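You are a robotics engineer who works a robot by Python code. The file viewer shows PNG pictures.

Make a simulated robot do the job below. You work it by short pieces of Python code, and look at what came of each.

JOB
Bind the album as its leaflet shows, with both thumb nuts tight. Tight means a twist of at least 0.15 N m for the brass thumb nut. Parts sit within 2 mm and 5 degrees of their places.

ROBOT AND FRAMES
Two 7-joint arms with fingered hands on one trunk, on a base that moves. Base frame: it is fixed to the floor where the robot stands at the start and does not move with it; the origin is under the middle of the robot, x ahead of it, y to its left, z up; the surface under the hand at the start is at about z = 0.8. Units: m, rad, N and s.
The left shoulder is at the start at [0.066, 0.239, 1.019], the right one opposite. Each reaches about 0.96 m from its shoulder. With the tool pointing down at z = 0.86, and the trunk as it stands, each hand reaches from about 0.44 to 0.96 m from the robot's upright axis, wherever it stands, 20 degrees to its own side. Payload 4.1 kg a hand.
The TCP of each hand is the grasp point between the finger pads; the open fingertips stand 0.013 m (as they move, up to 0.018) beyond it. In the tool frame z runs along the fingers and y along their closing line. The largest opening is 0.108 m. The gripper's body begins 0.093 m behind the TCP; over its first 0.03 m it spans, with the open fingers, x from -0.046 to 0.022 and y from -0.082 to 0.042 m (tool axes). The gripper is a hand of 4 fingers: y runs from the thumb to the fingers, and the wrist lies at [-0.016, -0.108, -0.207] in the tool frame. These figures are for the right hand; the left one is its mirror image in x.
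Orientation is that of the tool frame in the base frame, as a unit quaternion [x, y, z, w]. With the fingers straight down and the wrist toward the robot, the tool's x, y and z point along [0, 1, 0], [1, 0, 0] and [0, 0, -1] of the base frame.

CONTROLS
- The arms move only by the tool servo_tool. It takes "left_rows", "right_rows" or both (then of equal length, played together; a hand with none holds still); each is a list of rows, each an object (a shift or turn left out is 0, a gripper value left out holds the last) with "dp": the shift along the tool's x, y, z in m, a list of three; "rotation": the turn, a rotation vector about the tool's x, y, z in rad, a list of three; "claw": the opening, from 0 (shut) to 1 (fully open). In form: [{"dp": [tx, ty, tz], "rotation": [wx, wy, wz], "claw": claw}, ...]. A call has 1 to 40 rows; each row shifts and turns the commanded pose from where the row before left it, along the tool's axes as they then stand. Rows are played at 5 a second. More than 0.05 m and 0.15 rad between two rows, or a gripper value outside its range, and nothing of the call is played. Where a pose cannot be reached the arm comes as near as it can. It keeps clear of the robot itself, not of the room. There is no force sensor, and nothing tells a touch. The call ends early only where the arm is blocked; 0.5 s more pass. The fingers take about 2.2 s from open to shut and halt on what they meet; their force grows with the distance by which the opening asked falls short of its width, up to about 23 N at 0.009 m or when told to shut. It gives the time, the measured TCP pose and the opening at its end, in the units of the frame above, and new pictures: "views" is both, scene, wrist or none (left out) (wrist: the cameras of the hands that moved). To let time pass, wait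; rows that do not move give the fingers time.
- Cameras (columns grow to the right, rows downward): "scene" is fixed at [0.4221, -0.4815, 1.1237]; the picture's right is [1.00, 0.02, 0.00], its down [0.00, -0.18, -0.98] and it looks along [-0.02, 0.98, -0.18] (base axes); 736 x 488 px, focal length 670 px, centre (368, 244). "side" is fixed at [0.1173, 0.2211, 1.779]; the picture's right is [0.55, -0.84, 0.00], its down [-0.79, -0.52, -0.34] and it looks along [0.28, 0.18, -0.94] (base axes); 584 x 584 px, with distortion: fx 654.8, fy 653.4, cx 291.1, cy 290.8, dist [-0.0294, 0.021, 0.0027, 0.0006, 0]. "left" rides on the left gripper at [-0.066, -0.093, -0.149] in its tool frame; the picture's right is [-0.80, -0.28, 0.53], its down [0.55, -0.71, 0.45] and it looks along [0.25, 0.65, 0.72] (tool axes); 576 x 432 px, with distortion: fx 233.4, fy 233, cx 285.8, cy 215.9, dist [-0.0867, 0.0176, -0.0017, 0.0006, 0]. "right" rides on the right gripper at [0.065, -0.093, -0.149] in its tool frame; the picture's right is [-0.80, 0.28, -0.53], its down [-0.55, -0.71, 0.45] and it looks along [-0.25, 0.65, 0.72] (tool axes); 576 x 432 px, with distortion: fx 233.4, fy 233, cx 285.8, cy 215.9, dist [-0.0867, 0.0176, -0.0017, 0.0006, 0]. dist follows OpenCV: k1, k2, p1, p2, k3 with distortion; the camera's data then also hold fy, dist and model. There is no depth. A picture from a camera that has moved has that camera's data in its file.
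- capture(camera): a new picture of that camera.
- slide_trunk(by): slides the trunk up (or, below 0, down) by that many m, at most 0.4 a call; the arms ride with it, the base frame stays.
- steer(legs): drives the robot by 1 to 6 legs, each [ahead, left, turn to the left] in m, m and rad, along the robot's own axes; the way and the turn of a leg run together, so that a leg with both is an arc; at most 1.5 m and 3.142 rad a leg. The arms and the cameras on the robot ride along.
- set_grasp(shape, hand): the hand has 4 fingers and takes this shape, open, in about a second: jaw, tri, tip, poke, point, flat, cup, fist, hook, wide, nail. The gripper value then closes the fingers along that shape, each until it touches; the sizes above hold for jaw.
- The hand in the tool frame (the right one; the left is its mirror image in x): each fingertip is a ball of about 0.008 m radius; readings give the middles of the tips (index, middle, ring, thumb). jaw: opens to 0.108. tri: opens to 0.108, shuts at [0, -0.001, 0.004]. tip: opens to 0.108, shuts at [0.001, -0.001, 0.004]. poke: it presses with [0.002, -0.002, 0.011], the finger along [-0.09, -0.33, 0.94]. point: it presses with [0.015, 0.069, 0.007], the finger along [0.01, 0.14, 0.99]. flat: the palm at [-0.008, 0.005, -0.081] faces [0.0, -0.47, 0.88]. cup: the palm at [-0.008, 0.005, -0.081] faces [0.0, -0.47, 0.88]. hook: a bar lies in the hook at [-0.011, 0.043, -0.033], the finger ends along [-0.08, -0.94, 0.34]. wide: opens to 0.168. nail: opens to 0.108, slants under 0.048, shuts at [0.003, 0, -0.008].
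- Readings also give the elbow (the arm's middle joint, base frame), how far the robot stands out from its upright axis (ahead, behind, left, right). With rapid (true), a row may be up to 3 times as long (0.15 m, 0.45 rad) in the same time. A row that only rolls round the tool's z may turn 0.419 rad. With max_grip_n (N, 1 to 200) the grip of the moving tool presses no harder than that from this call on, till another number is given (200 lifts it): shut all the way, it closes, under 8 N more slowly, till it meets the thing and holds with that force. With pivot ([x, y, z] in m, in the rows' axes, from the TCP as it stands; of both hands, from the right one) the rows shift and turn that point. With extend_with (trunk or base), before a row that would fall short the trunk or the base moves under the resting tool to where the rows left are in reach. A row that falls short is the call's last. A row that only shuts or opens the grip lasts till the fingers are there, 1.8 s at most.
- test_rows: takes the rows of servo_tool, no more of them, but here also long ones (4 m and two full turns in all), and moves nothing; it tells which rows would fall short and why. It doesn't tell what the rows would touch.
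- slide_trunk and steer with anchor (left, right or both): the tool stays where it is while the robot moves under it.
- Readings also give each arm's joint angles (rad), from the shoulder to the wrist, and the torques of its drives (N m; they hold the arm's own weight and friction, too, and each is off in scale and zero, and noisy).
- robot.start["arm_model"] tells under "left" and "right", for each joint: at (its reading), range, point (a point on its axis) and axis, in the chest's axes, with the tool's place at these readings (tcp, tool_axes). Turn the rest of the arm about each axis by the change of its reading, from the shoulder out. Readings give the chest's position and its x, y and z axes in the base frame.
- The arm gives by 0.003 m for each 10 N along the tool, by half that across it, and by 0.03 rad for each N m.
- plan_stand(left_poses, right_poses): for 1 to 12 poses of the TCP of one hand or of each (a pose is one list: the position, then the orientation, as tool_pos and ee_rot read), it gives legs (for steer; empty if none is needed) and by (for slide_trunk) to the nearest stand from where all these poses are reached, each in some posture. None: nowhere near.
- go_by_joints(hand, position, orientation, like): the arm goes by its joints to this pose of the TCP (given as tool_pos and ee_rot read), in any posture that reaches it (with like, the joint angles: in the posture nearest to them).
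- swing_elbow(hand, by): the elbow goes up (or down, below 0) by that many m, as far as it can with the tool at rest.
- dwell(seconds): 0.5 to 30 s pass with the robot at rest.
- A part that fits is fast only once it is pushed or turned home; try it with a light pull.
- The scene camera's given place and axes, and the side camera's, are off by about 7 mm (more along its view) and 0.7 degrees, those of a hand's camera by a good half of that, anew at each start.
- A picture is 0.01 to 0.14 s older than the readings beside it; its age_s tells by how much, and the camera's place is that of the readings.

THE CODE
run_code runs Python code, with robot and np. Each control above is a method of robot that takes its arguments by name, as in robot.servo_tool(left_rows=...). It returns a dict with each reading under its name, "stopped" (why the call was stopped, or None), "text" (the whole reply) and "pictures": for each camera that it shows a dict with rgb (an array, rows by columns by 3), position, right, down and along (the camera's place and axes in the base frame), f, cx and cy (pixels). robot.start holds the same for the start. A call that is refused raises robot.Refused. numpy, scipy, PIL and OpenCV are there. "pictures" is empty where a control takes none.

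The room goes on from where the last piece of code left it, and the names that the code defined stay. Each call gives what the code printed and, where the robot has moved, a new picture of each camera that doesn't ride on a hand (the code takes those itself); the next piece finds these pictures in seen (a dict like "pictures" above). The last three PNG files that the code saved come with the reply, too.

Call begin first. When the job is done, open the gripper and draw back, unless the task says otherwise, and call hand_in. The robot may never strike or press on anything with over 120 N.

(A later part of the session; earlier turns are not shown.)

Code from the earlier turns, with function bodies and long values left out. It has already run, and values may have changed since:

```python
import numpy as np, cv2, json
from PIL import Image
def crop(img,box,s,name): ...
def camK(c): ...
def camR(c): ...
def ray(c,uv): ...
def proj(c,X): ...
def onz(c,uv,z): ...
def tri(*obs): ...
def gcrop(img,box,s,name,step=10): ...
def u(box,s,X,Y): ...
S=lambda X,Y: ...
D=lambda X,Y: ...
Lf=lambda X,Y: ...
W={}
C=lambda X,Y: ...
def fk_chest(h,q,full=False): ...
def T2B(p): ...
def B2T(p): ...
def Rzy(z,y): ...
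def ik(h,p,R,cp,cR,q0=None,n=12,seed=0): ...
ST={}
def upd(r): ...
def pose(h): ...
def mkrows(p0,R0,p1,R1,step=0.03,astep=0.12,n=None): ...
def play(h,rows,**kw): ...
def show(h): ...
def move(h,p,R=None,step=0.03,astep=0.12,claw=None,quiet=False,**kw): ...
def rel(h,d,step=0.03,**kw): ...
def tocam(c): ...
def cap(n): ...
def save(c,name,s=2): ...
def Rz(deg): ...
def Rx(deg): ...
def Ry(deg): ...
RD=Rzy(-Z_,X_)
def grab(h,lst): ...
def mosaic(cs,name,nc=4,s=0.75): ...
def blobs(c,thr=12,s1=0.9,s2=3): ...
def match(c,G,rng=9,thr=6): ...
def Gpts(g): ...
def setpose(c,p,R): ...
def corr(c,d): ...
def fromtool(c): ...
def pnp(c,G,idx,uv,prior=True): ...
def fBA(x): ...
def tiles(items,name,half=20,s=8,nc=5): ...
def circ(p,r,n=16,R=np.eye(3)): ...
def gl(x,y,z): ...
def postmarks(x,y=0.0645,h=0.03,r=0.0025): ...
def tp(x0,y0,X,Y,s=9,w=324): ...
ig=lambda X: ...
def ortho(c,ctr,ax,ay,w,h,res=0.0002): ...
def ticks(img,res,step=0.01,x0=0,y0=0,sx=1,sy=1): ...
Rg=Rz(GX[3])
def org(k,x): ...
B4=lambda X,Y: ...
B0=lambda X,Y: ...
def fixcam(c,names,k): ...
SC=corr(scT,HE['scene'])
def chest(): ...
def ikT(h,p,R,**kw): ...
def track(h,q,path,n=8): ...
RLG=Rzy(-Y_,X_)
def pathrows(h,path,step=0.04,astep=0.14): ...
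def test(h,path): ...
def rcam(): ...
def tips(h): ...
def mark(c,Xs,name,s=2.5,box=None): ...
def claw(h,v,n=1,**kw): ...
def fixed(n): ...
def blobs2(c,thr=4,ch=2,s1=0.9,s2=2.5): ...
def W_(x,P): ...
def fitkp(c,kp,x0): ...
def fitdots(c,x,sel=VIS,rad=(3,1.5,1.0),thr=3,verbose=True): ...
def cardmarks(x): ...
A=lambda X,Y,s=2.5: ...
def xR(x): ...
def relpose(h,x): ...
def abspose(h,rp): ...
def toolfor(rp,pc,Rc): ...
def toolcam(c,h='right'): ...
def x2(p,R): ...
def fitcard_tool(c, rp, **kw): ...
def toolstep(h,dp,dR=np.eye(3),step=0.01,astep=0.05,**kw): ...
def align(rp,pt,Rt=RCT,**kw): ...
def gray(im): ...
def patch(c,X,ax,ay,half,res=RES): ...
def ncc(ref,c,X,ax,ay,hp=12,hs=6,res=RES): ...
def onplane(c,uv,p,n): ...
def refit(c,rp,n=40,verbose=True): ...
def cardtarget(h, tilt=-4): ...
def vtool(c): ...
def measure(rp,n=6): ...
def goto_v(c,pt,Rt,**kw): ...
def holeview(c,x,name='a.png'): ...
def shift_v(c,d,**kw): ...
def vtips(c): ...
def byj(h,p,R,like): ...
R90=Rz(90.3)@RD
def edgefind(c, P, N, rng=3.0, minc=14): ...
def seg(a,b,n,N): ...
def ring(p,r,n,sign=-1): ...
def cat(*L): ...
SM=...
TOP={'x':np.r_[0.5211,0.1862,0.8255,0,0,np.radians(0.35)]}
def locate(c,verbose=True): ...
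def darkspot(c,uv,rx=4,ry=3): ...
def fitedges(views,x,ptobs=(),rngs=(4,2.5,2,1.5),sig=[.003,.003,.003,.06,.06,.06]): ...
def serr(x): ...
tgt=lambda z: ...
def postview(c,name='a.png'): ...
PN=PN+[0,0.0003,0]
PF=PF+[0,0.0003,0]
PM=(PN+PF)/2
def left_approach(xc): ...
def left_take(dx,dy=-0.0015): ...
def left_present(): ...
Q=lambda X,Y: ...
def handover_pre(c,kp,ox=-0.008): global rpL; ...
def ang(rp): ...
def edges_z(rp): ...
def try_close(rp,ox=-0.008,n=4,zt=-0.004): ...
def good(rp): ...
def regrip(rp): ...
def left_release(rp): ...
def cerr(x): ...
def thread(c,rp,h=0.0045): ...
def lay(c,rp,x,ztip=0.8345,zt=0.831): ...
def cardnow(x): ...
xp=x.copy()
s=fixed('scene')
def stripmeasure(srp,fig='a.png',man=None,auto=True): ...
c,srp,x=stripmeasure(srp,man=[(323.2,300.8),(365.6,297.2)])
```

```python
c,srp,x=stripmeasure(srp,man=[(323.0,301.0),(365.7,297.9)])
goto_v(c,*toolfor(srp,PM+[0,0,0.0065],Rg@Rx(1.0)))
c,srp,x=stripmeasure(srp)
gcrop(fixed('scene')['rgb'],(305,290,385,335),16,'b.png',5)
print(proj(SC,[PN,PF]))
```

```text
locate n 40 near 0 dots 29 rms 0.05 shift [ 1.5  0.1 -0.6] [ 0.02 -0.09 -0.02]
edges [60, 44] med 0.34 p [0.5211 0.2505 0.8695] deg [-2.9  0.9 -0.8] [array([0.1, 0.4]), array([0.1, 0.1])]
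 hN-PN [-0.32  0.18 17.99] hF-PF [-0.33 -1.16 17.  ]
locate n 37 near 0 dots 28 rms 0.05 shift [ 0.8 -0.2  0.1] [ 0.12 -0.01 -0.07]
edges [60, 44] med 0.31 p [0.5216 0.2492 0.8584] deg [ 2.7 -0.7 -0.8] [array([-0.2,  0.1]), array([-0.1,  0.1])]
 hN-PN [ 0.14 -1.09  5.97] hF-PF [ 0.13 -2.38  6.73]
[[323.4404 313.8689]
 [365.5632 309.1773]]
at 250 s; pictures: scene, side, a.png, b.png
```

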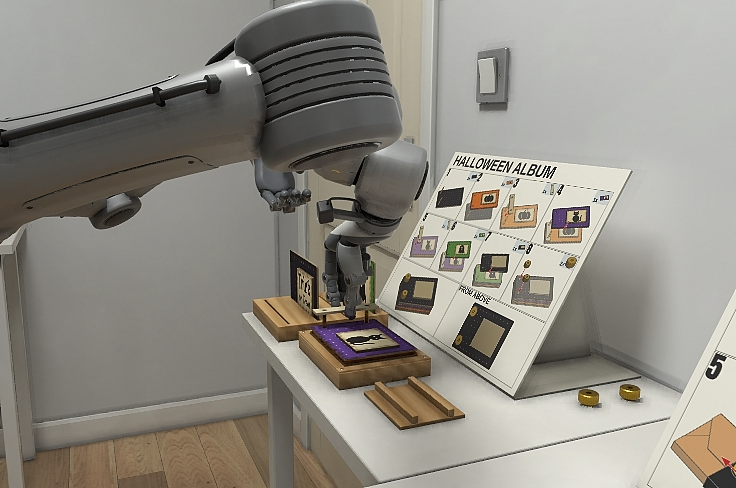

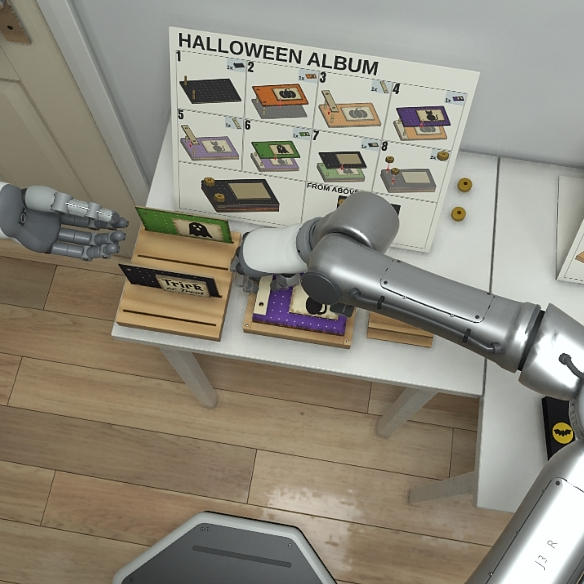

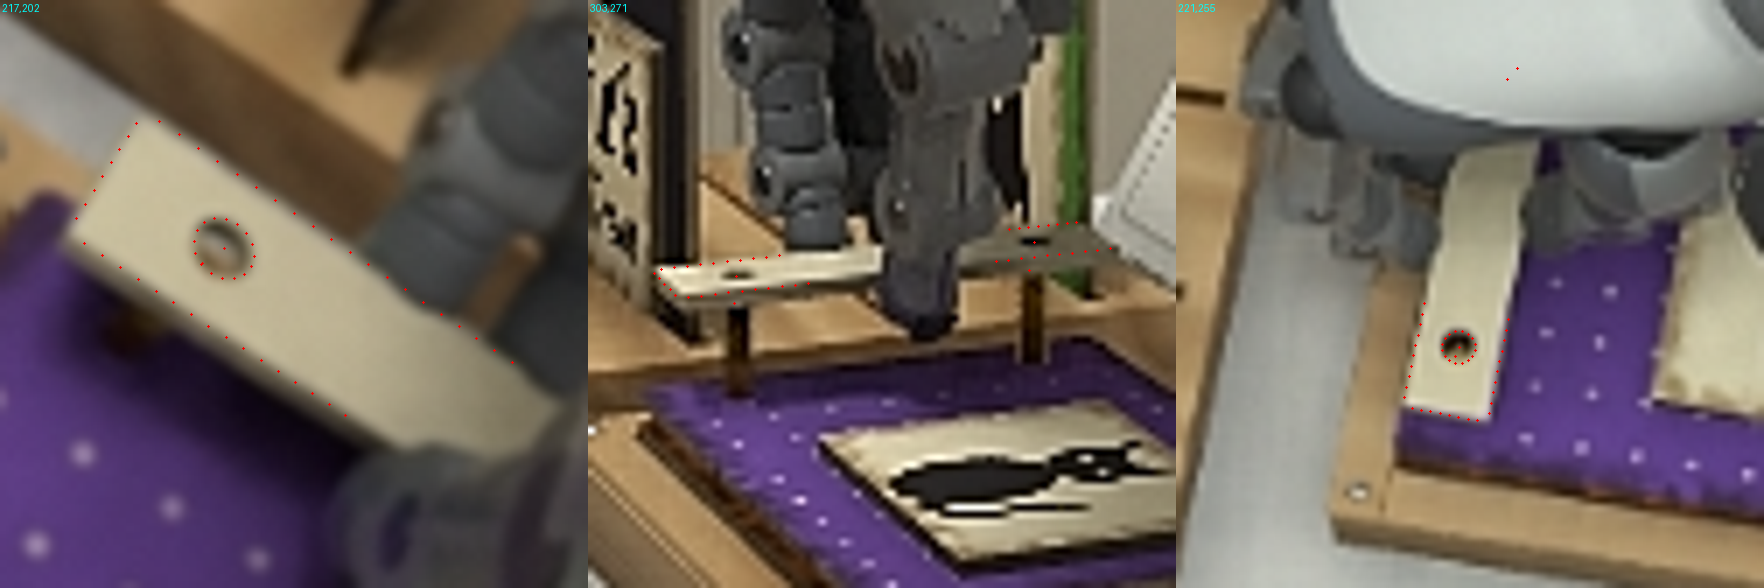

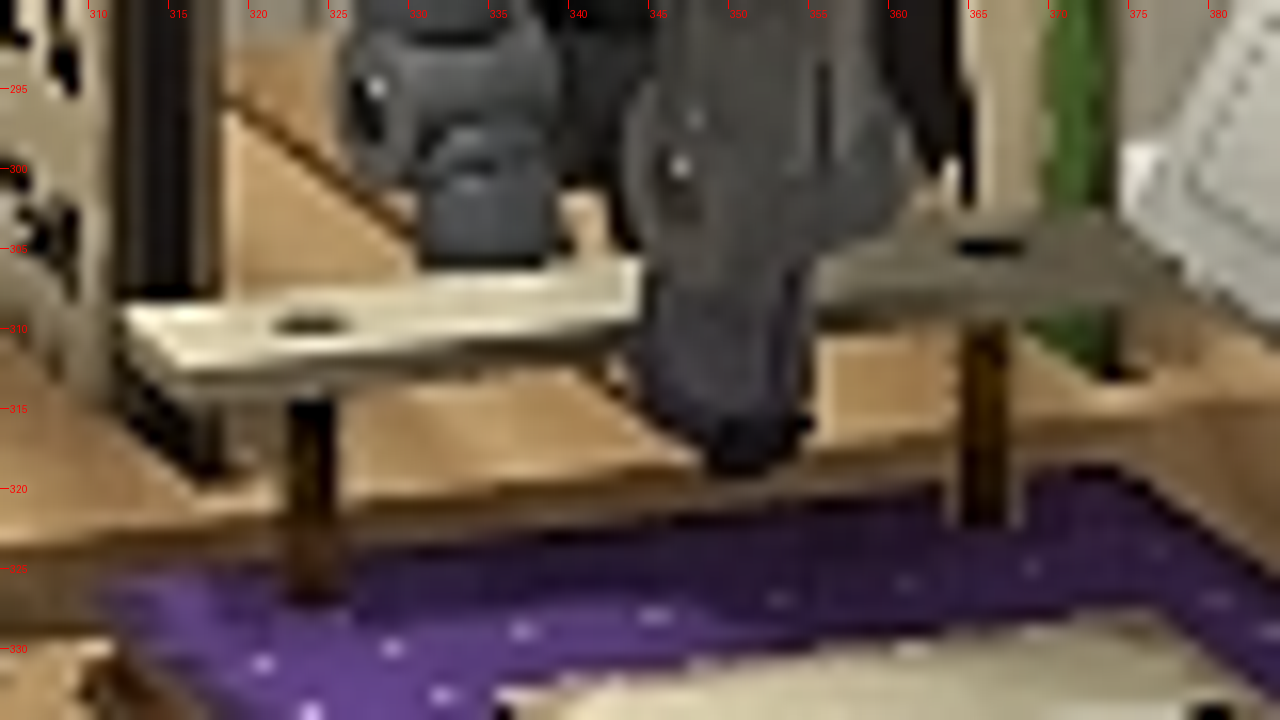

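```python
PN=PN+[0.0004,0,0];PF=PF+[0.0004,0,0];PM=(PN+PF)/2
for i in range(4):
    goto_v(c,*toolfor(srp,PM+[0,0,0.005],Rg@Rx(np.degrees(x[3]))))
    c,srp,x=stripmeasure(srp,'a.png')
    if serr(x)<0.0006:break
if serr(x)<0.0006:
    e=x[:3]-PM;shift_v(c,[-e[0]*.6,-e[1]*.6,-0.008],step=0.0015)
    c,srp2,x=stripmeasure(srp,'b.png',auto=False);print(srp2[0])
```

```text
locate n 36 near 0 dots 28 rms 0.05 shift [0.6 1.1 0.4] [ 0.14 -0.04 -0.07]
edges [60, 43] med 0.4 p [0.5225 0.2511 0.8571] deg [ 2.2 -0.6  0.9] [array([0.1, 0.5]), array([0.1, 0.1])]
 hN-PN [ 0.69 -0.19  4.75] hF-PF [0.68 0.42 5.4 ]
locate n 36 near 0 dots 27 rms 0.05 shift [-0.1  0.5  0.9] [ 0.02 -0.08 -0.21]
edges [58, 44] med 0.52 p [0.5218 0.2503 0.8572] deg [3.3 0.1 0.2] [array([-0.2,  0.3]), array([-0.2, -0. ])]
 hN-PN [-0.05 -0.62  5.26] hF-PF [-0.05 -0.78  5.14]
locate n 35 near 0 dots 26 rms 0.06 shift [ 1.   0.3 -0.2] [ 0.01 -0.07 -0.12]
edges [51, 44] med 0.41 p [0.5215 0.2506 0.8564] deg [ 1.9 -1.   0.3] [array([-0.2,  0.3]), array([-0.2, -0. ])]
 hN-PN [-0.38 -0.36  3.85] hF-PF [-0.39 -0.38  4.96]
locate n 30 near 0 dots 24 rms 0.13 shift [ 0.  -0.3  1. ] [ 0.1   0.08 -0.3 ]
edges [60, 42] med 0.51 p [0.5221 0.2505 0.8481] deg [ 2.  -0.9 -0.9] []
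 hN-PN [ 0.23  0.2  -4.36] hF-PF [ 0.22 -1.15 -3.41]
[-0.     -0.0011  0.0019]
at 253 s; pictures: scene, side, a.png, b.png
```

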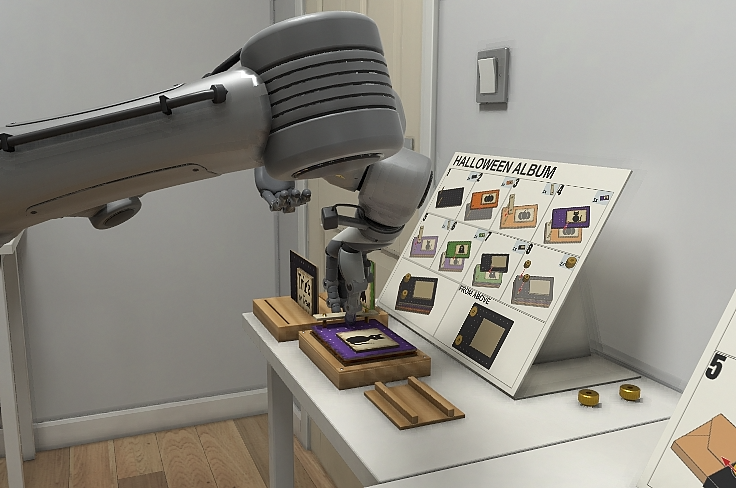

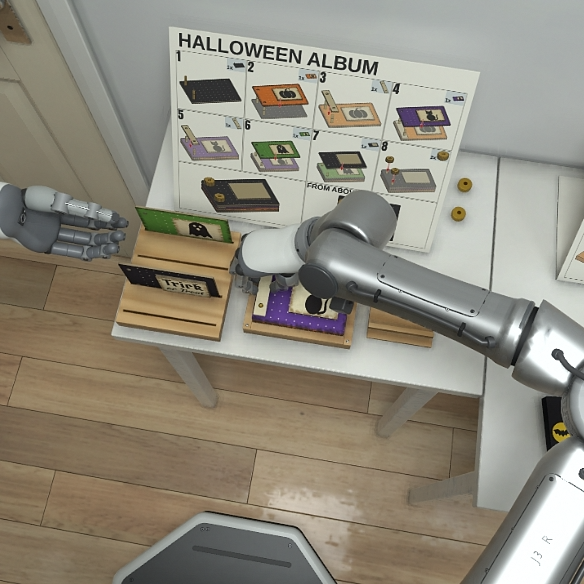

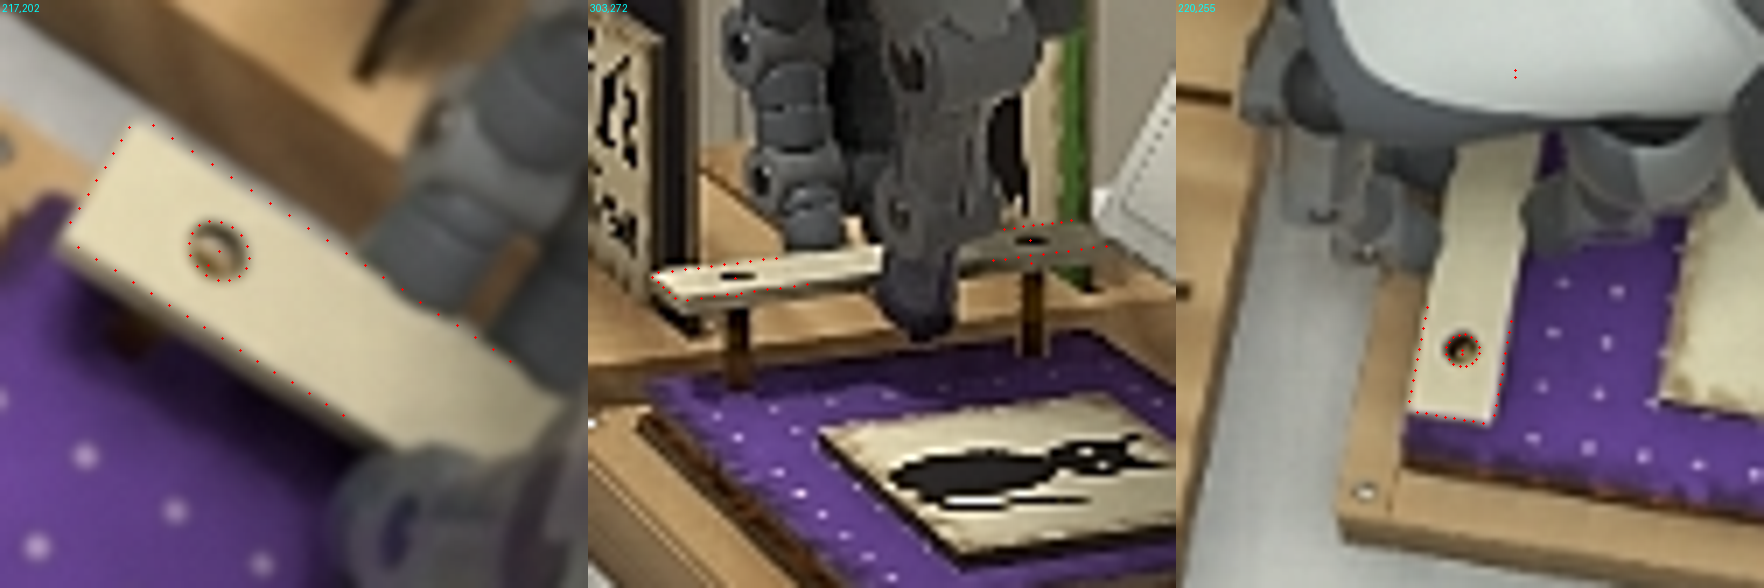

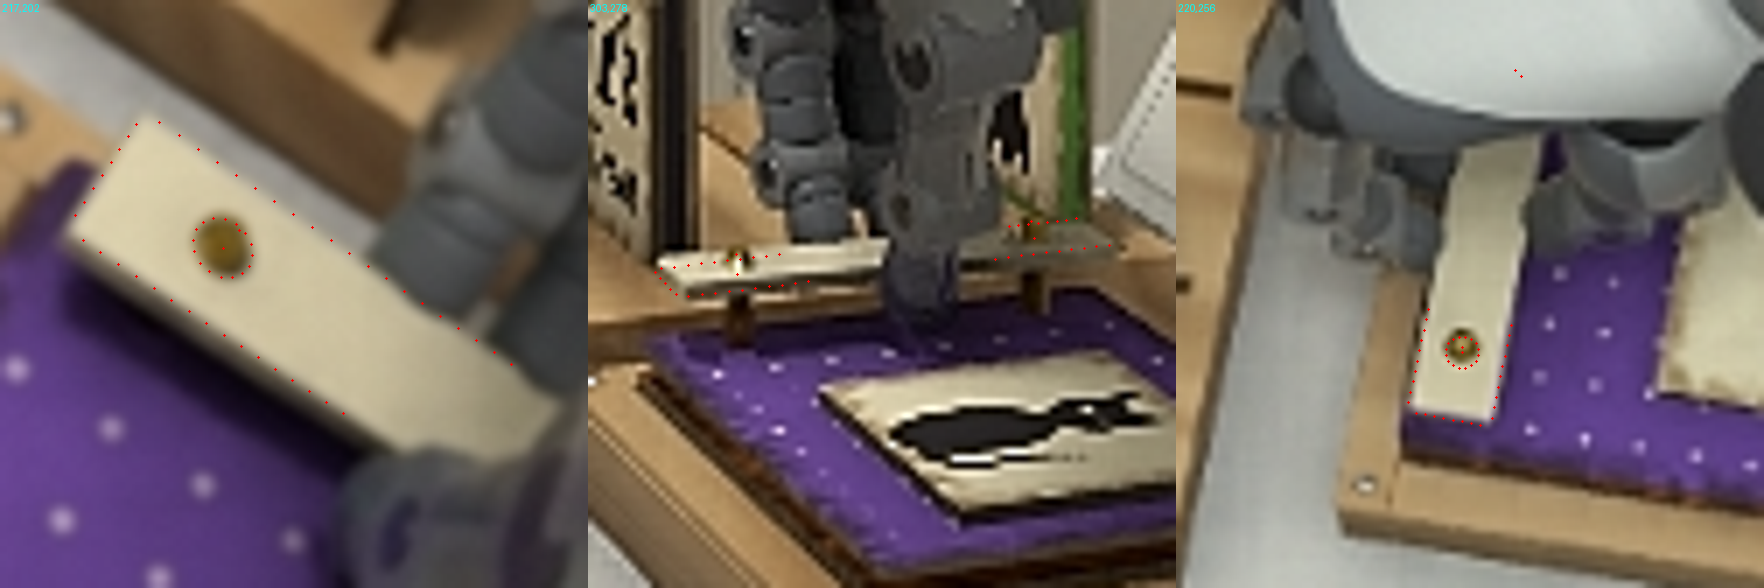

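```python
vt=vtips(c);print(vt)
dz=vt[[0,1,3],2].min()-0.008-0.832-0.003;print(dz)
if dz>0.0005: shift_v(c,[0,0,-dz],step=0.0015)
s1=fixed('scene')
claw('right',0.27);claw('right',0.27,3);s2=fixed('scene')
rel('right',[0,0,0.06],step=0.012)
s3=fixed('scene')
Image.fromarray(np.hstack([mark(s,[PN],None,6,(295,280,395,370)) for s in(s1,s2,s3)])).save('b.png')
```

```text
[[0.5129 0.2652 0.8465]
 [0.5304 0.266  0.8468]
 [0.5488 0.2434 0.9212]
 [0.5232 0.235  0.8465]]
0.00349348426783225
at 259 s; pictures: scene, side, b.png
```

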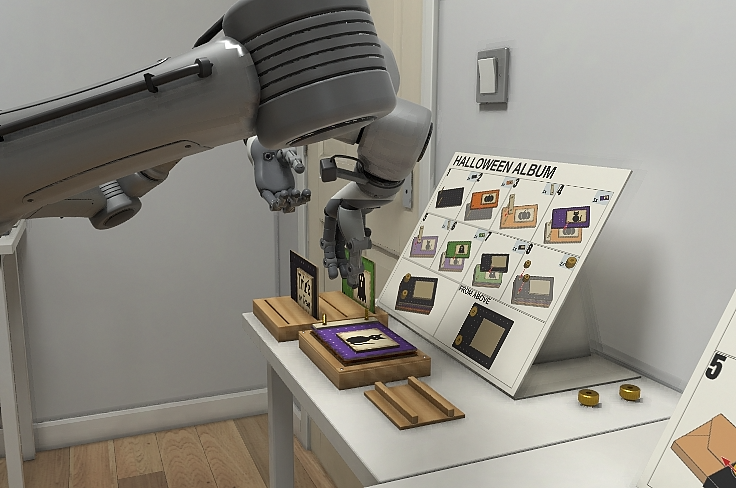

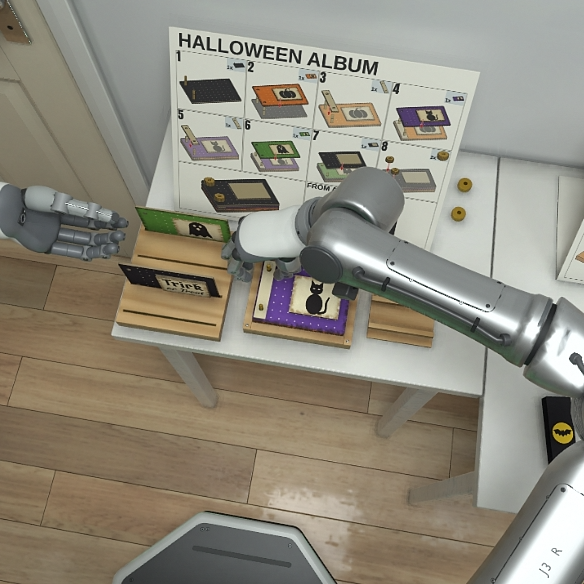

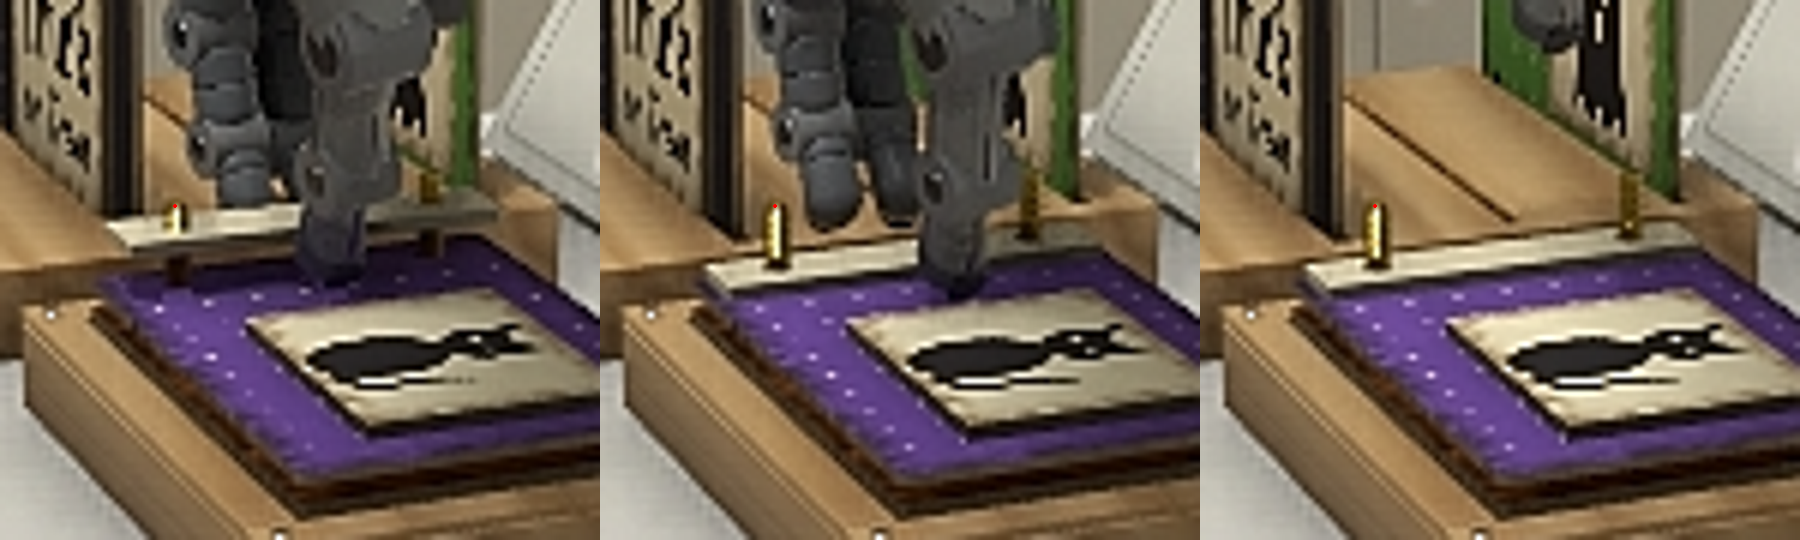

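```python
move('right',[0.53,0.20,0.93],R90)
move('right',[0.52,0.15,0.92],RD)
upd(robot.set_grasp(shape='jaw',hand='right'))
TOP['x']=None
c,x=cardnow(xp.copy());postview(c);cP1=c
move('right',[0.50,0.10,1.10],RD)
def left_approach(xc,z=0.865):
    move('left',[0.50,0.54,1.0],RLG,claw=0.17,astep=0.13)
    move('left',[xc,0.51,z],RLG);show('left')
    move('left',[xc,0.475,z],RLG,step=0.02)
    move('left',[xc,0.439,z],RLG,step=0.012)
    print(tips('left'))
    s=fixed('side');cl=cap('left')
    ctr=proj(s,tips('left')[3])[0].astype(int)
    mark(s,tips('left'),'b.png',7,(ctr[0]-60,ctr[1]-60,ctr[0]+60,ctr[1]+50));mark(cl,tips('left'),'c.png',4,(220,170,440,370))
left_approach(0.5945)
```

```text
right at [0.5295 0.1995 0.9285] err mm [-0.5 -0.5 -1.5] deg [ 0.11 -0.02  0.3 ]
right at [0.5203 0.1516 0.9218] err mm [0.3 1.6 1.8] deg [-0.13 -0.22 -0.17]
card offset mm [0.2 0.  9. ] yaw -0.18 thumb [0.4607 0.1444 0.9186]
right at [0.5032 0.0988 1.0997] err mm [ 3.2 -1.2 -0.3] deg [ 0.06 -0.1   0.08]
left at [0.5009 0.5436 1.0008] err mm [0.9 3.6 0.8] deg [-0.   -0.29 -0.28]
left at [0.5928 0.5055 0.8635] err mm [-1.7 -4.5 -1.5] deg [-0.22  0.34 -0.28]
left p [0.5928 0.5055 0.8635] y [ 1.    -0.005 -0.006] z [-0.005 -1.     0.004] open 0.0193 q [0.36, 0.634, 0.106, 1.756, 1.768, -0.927, 0.719]
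left at [0.5937 0.4759 0.8648] err mm [-0.8  0.9 -0.2] deg [ 0.23  0.24 -0.05]
left at [0.5952 0.4414 0.8646] err mm [ 0.7  2.4 -0.4] deg [-0.02 -0.11  0.13]
[[0.6111 0.4374 0.8726]
 [0.612  0.437  0.8545]
 [0.6127 0.4416 0.8378]
 [0.5772 0.438  0.8636]]
at 272 s; pictures: scene, side, a.png, b.png, c.png
```

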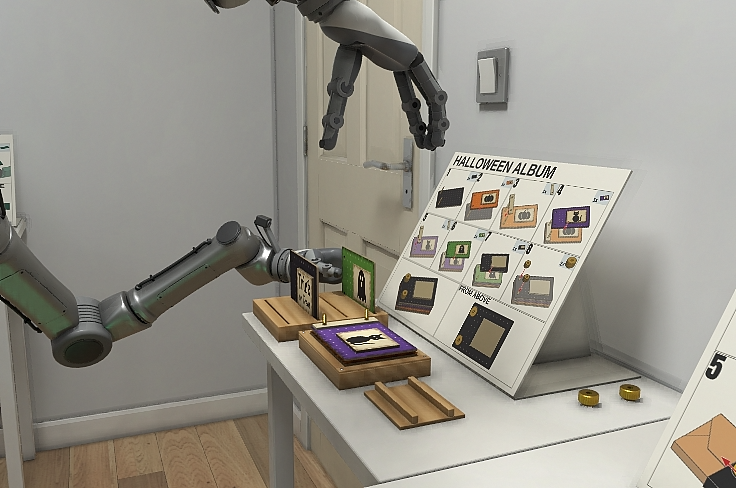

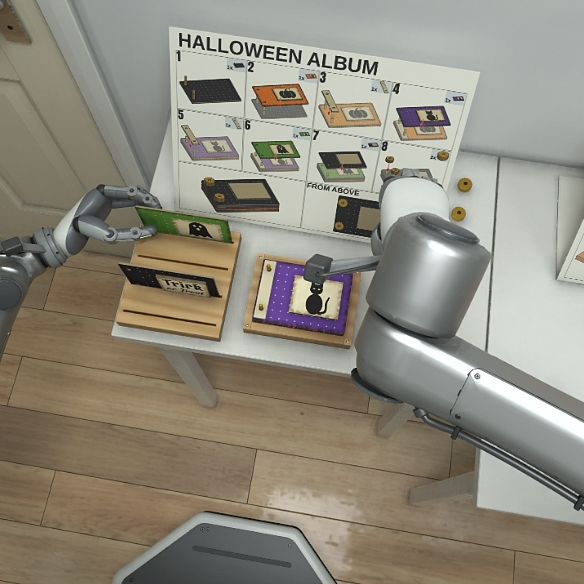

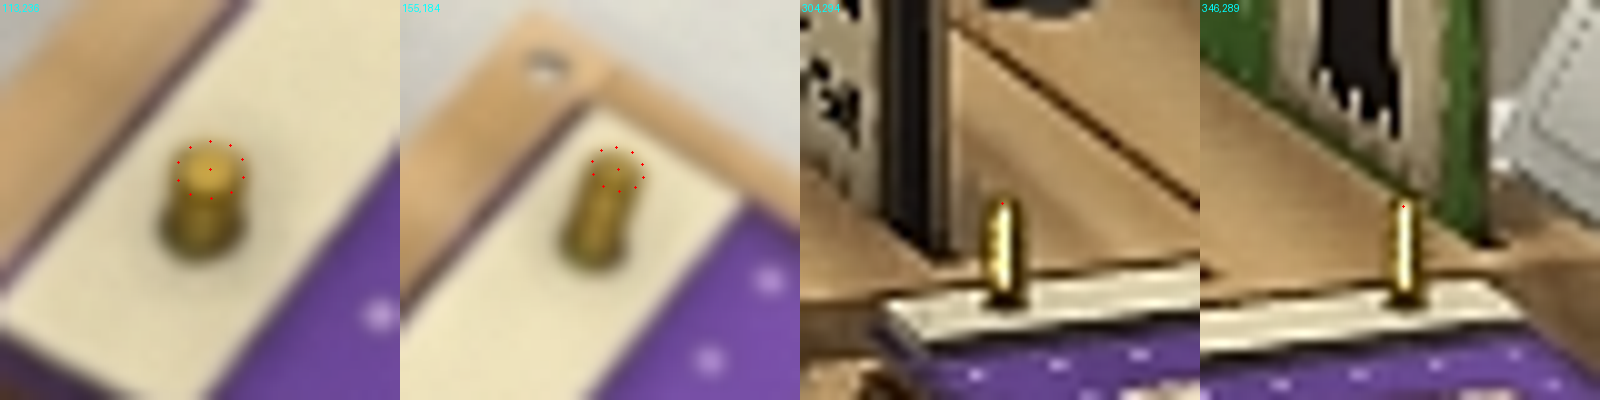

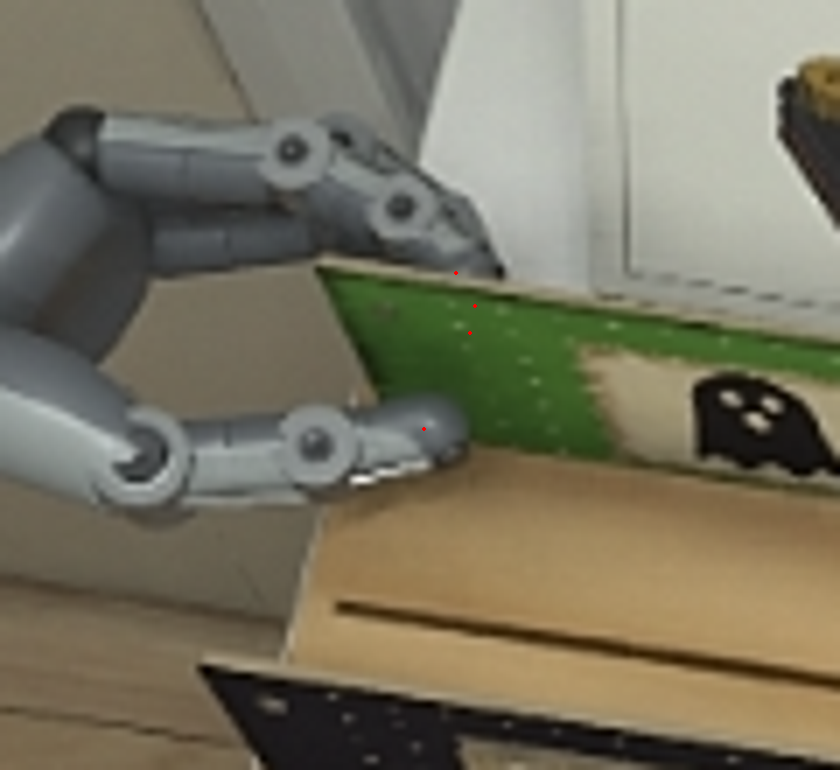

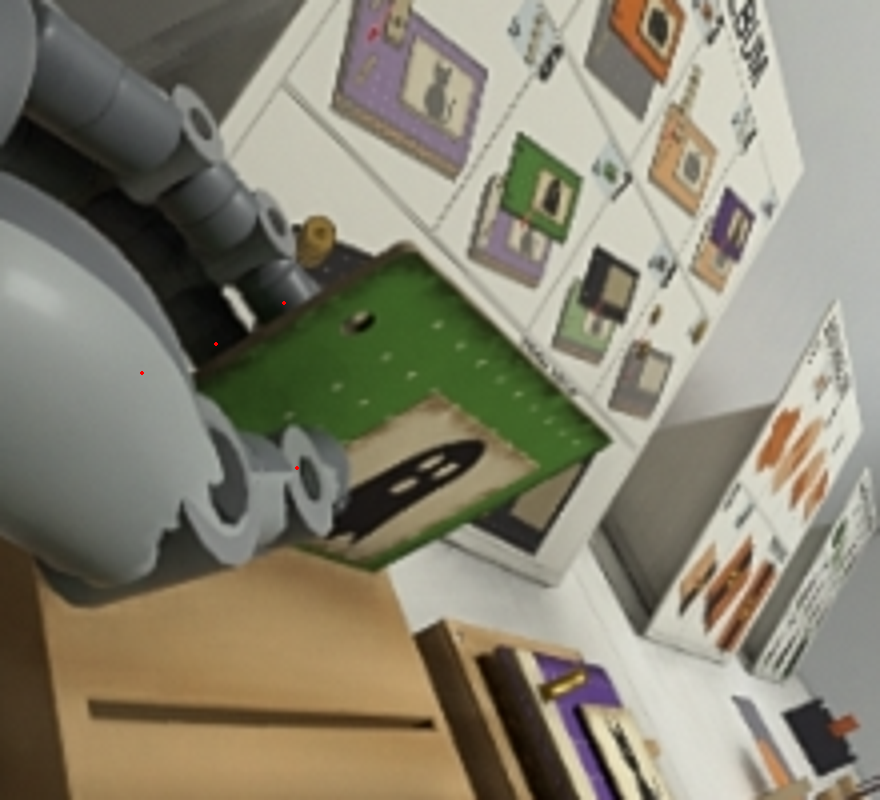

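```python
left_take(0.001,-0.002)
cl=cap('left');mark(cl,tips('left'),'c.png',2)
```

```text
0.0 [[0.6024 0.4346 0.8693]
 [0.6029 0.4342 0.8547]
 [0.6016 0.437  0.8382]
 [0.5895 0.4364 0.8653]]
at 280 s; pictures: scene, side, b.png, c.png
```

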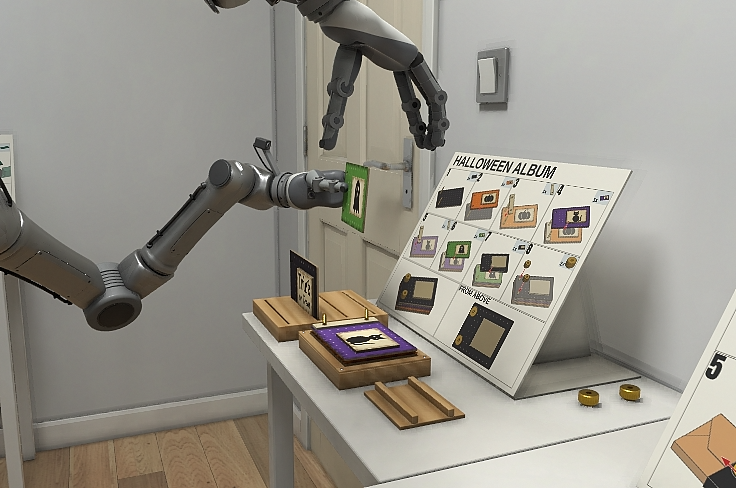

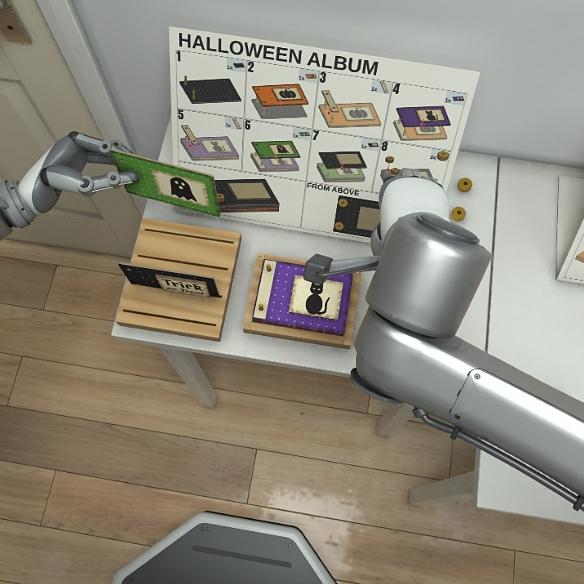

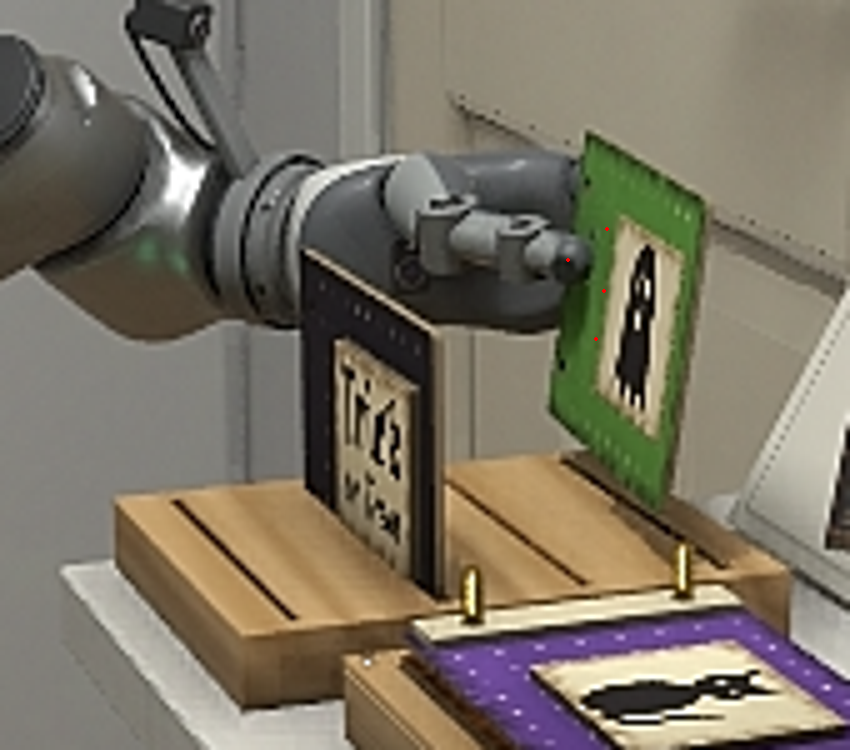

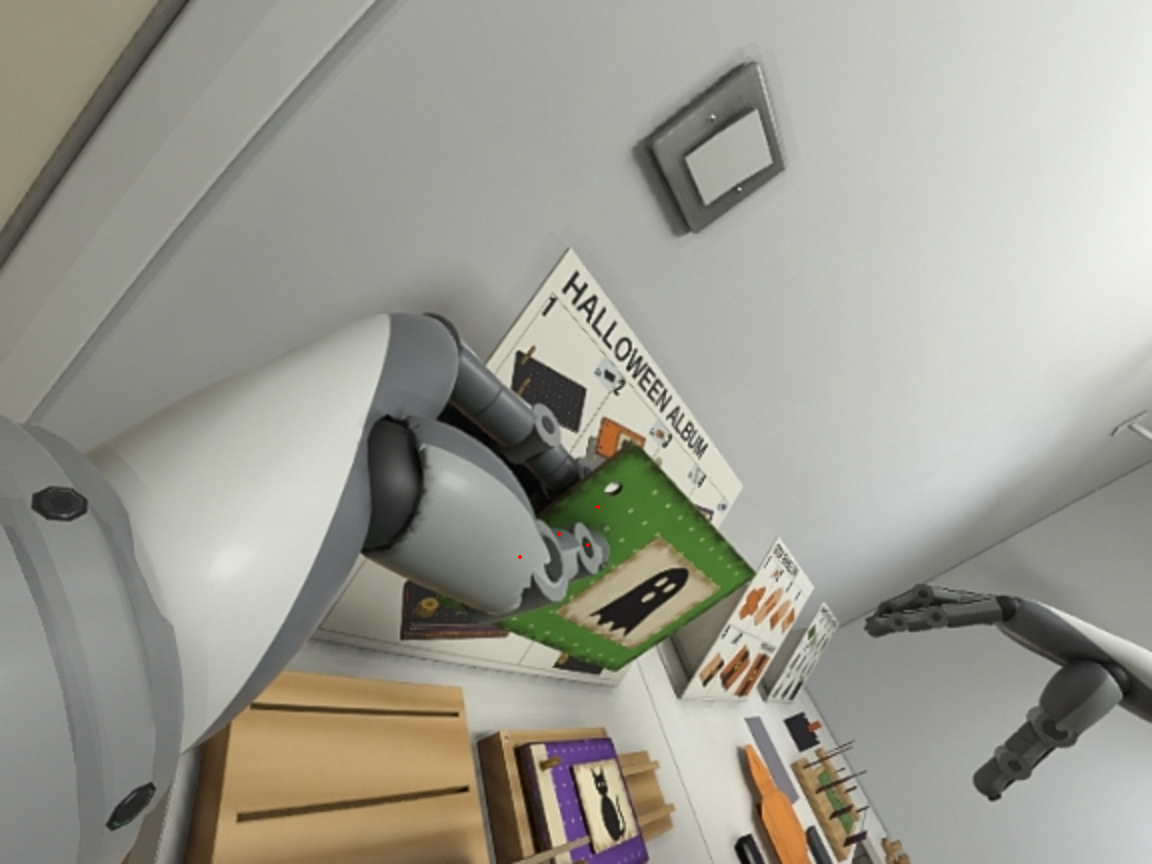

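```python
c=left_present()
```

```text
left at [0.5002 0.401  1.0196] err mm [ 0.2  1.  -0.4] deg [ 0.18 -0.    0.4 ]
left at [0.5039 0.2777 1.0001] err mm [-1.1 -2.3  0.1] deg [ 0.22 -0.   -0.27]
left p [0.5039 0.2777 1.0001] y [ 0.139  0.003 -0.99 ] z [-0.005 -1.    -0.004] open 0.0 q [0.927, 0.777, -0.346, 2.112, 1.682, -1.37, 2.803]
right at [0.4829 0.1902 1.0699] err mm [-2.1  0.2 -0.1] deg [-0.06  0.51 -0.24]
at 287 s; pictures: scene, side, a.png
```

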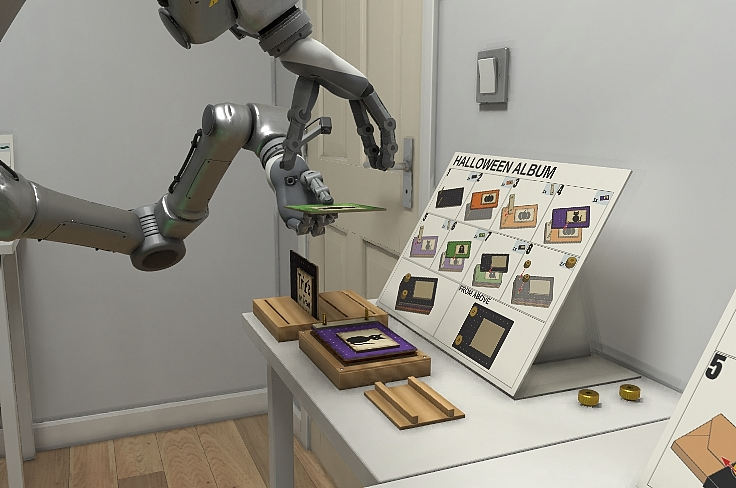

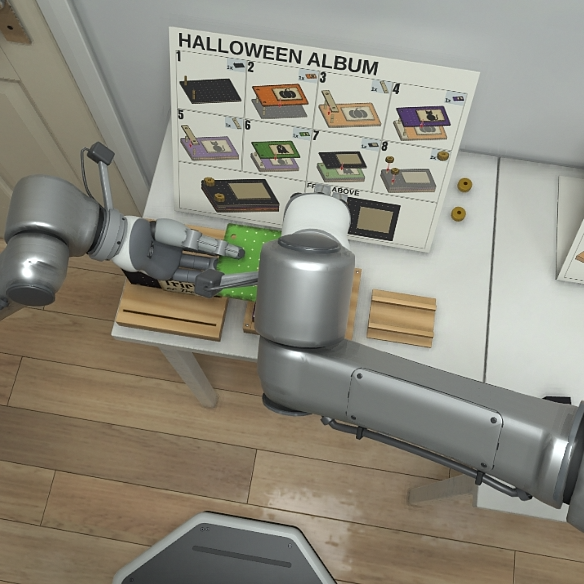

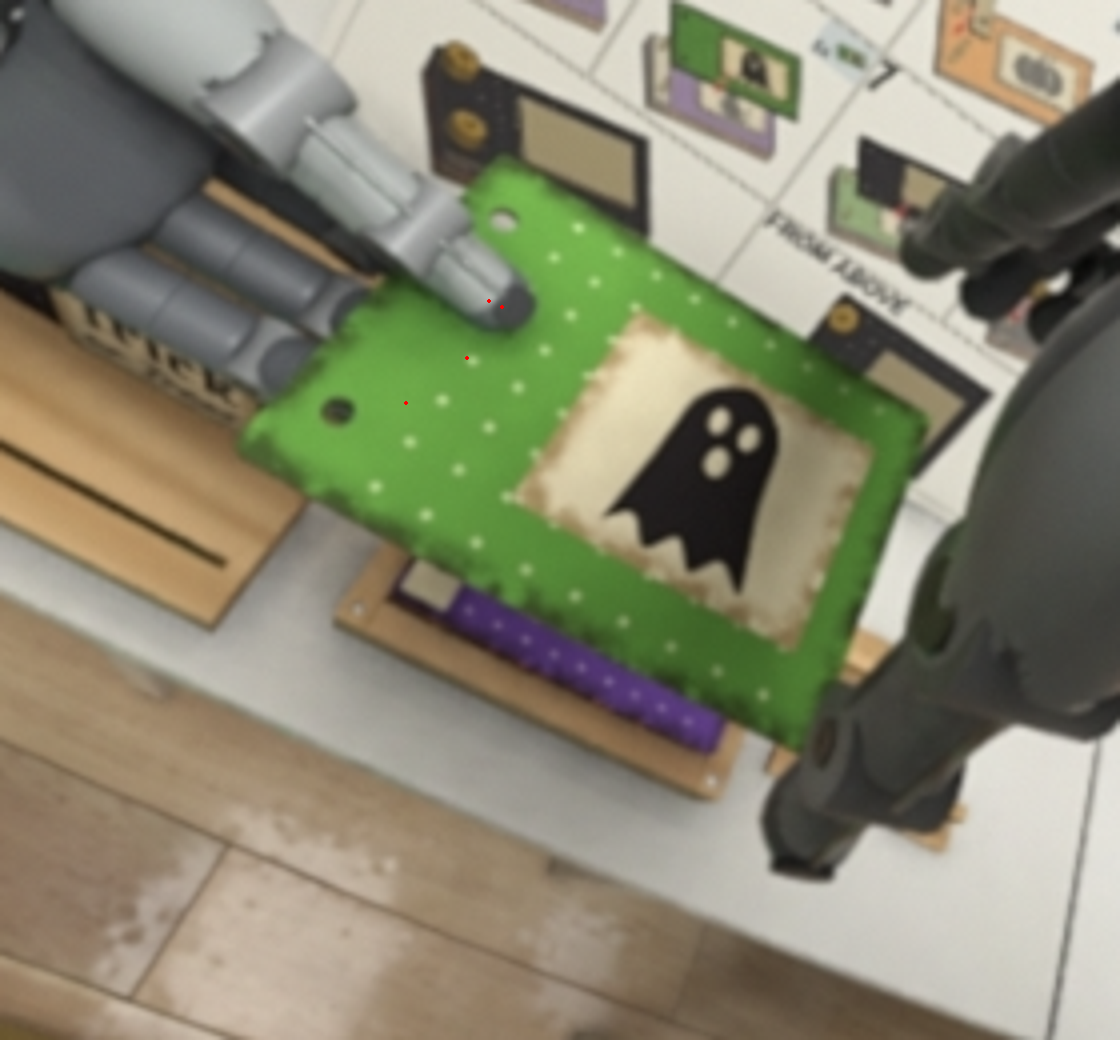

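```python
rp=handover_pre(c,{'hN':Q(338,411),'hF':Q(503,219),'dNL':Q(375,486),'dFL':Q(578,228),'dNR':Q(763,694),'dFR':Q(880,409)})
rp=try_close(rp);print(good(rp),ST['right_opening'])
```

```text
dots 28 rms 0.06 p [0.4963 0.2238 1.0056] deg [-3.85 -0.22 -1.26]
left at [0.498  0.2754 0.9982] err mm [ 1.7  0.8 -0.2] deg [ 0.06 -0.3  -0.41]
right at [0.4913 0.2283 1.0352] err mm [1.3 0.3 0.2] deg [-0.16  0.03 -0.33]
dots 23 rms 0.09 p [-0.0014 -0.008  -0.0346] deg [ 0.19 -0.27 -0.2 ]
dots 22 rms 0.06 p [ 0.0015 -0.0083 -0.0185] deg [-0.26  0.35  0.18]
dots 22 rms 0.1 p [ 0.0007 -0.0078  0.0001] deg [ 2.41 -5.76  0.35]
[-0.0078  0.0007 -0.0001]
dots 21 rms 0.09 p [ 0.0021 -0.0074  0.0066] deg [-3.06  8.17  0.37]
[np.float64(-0.0137), np.float64(0.0005)]
dots 22 rms 0.07 p [ 0.0013 -0.0086  0.0006] deg [ 3.72 -5.05  0.31]
[np.float64(0.0038), np.float64(-0.005)]
dots 22 rms 0.07 p [ 0.0009 -0.0077  0.0053] deg [-0.21 -0.38 -0.43]
[np.float64(-0.005), np.float64(-0.0056)]
0.099 [[0.0091, 0.0606, 0.0039], [-0.0097, 0.051, 0.0041], [-0.0286, 0.054, -0.0002], [-0.0072, -0.0566, 0.0036]]
dots 22 rms 0.08 p [-0.0008 -0.0076  0.0049] deg [-1.1   0.34 -0.94]
closed [np.float64(-0.0052), np.float64(-0.0046)]
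True 0.099
at 296 s; pictures: scene, side, b.png, c.png
```

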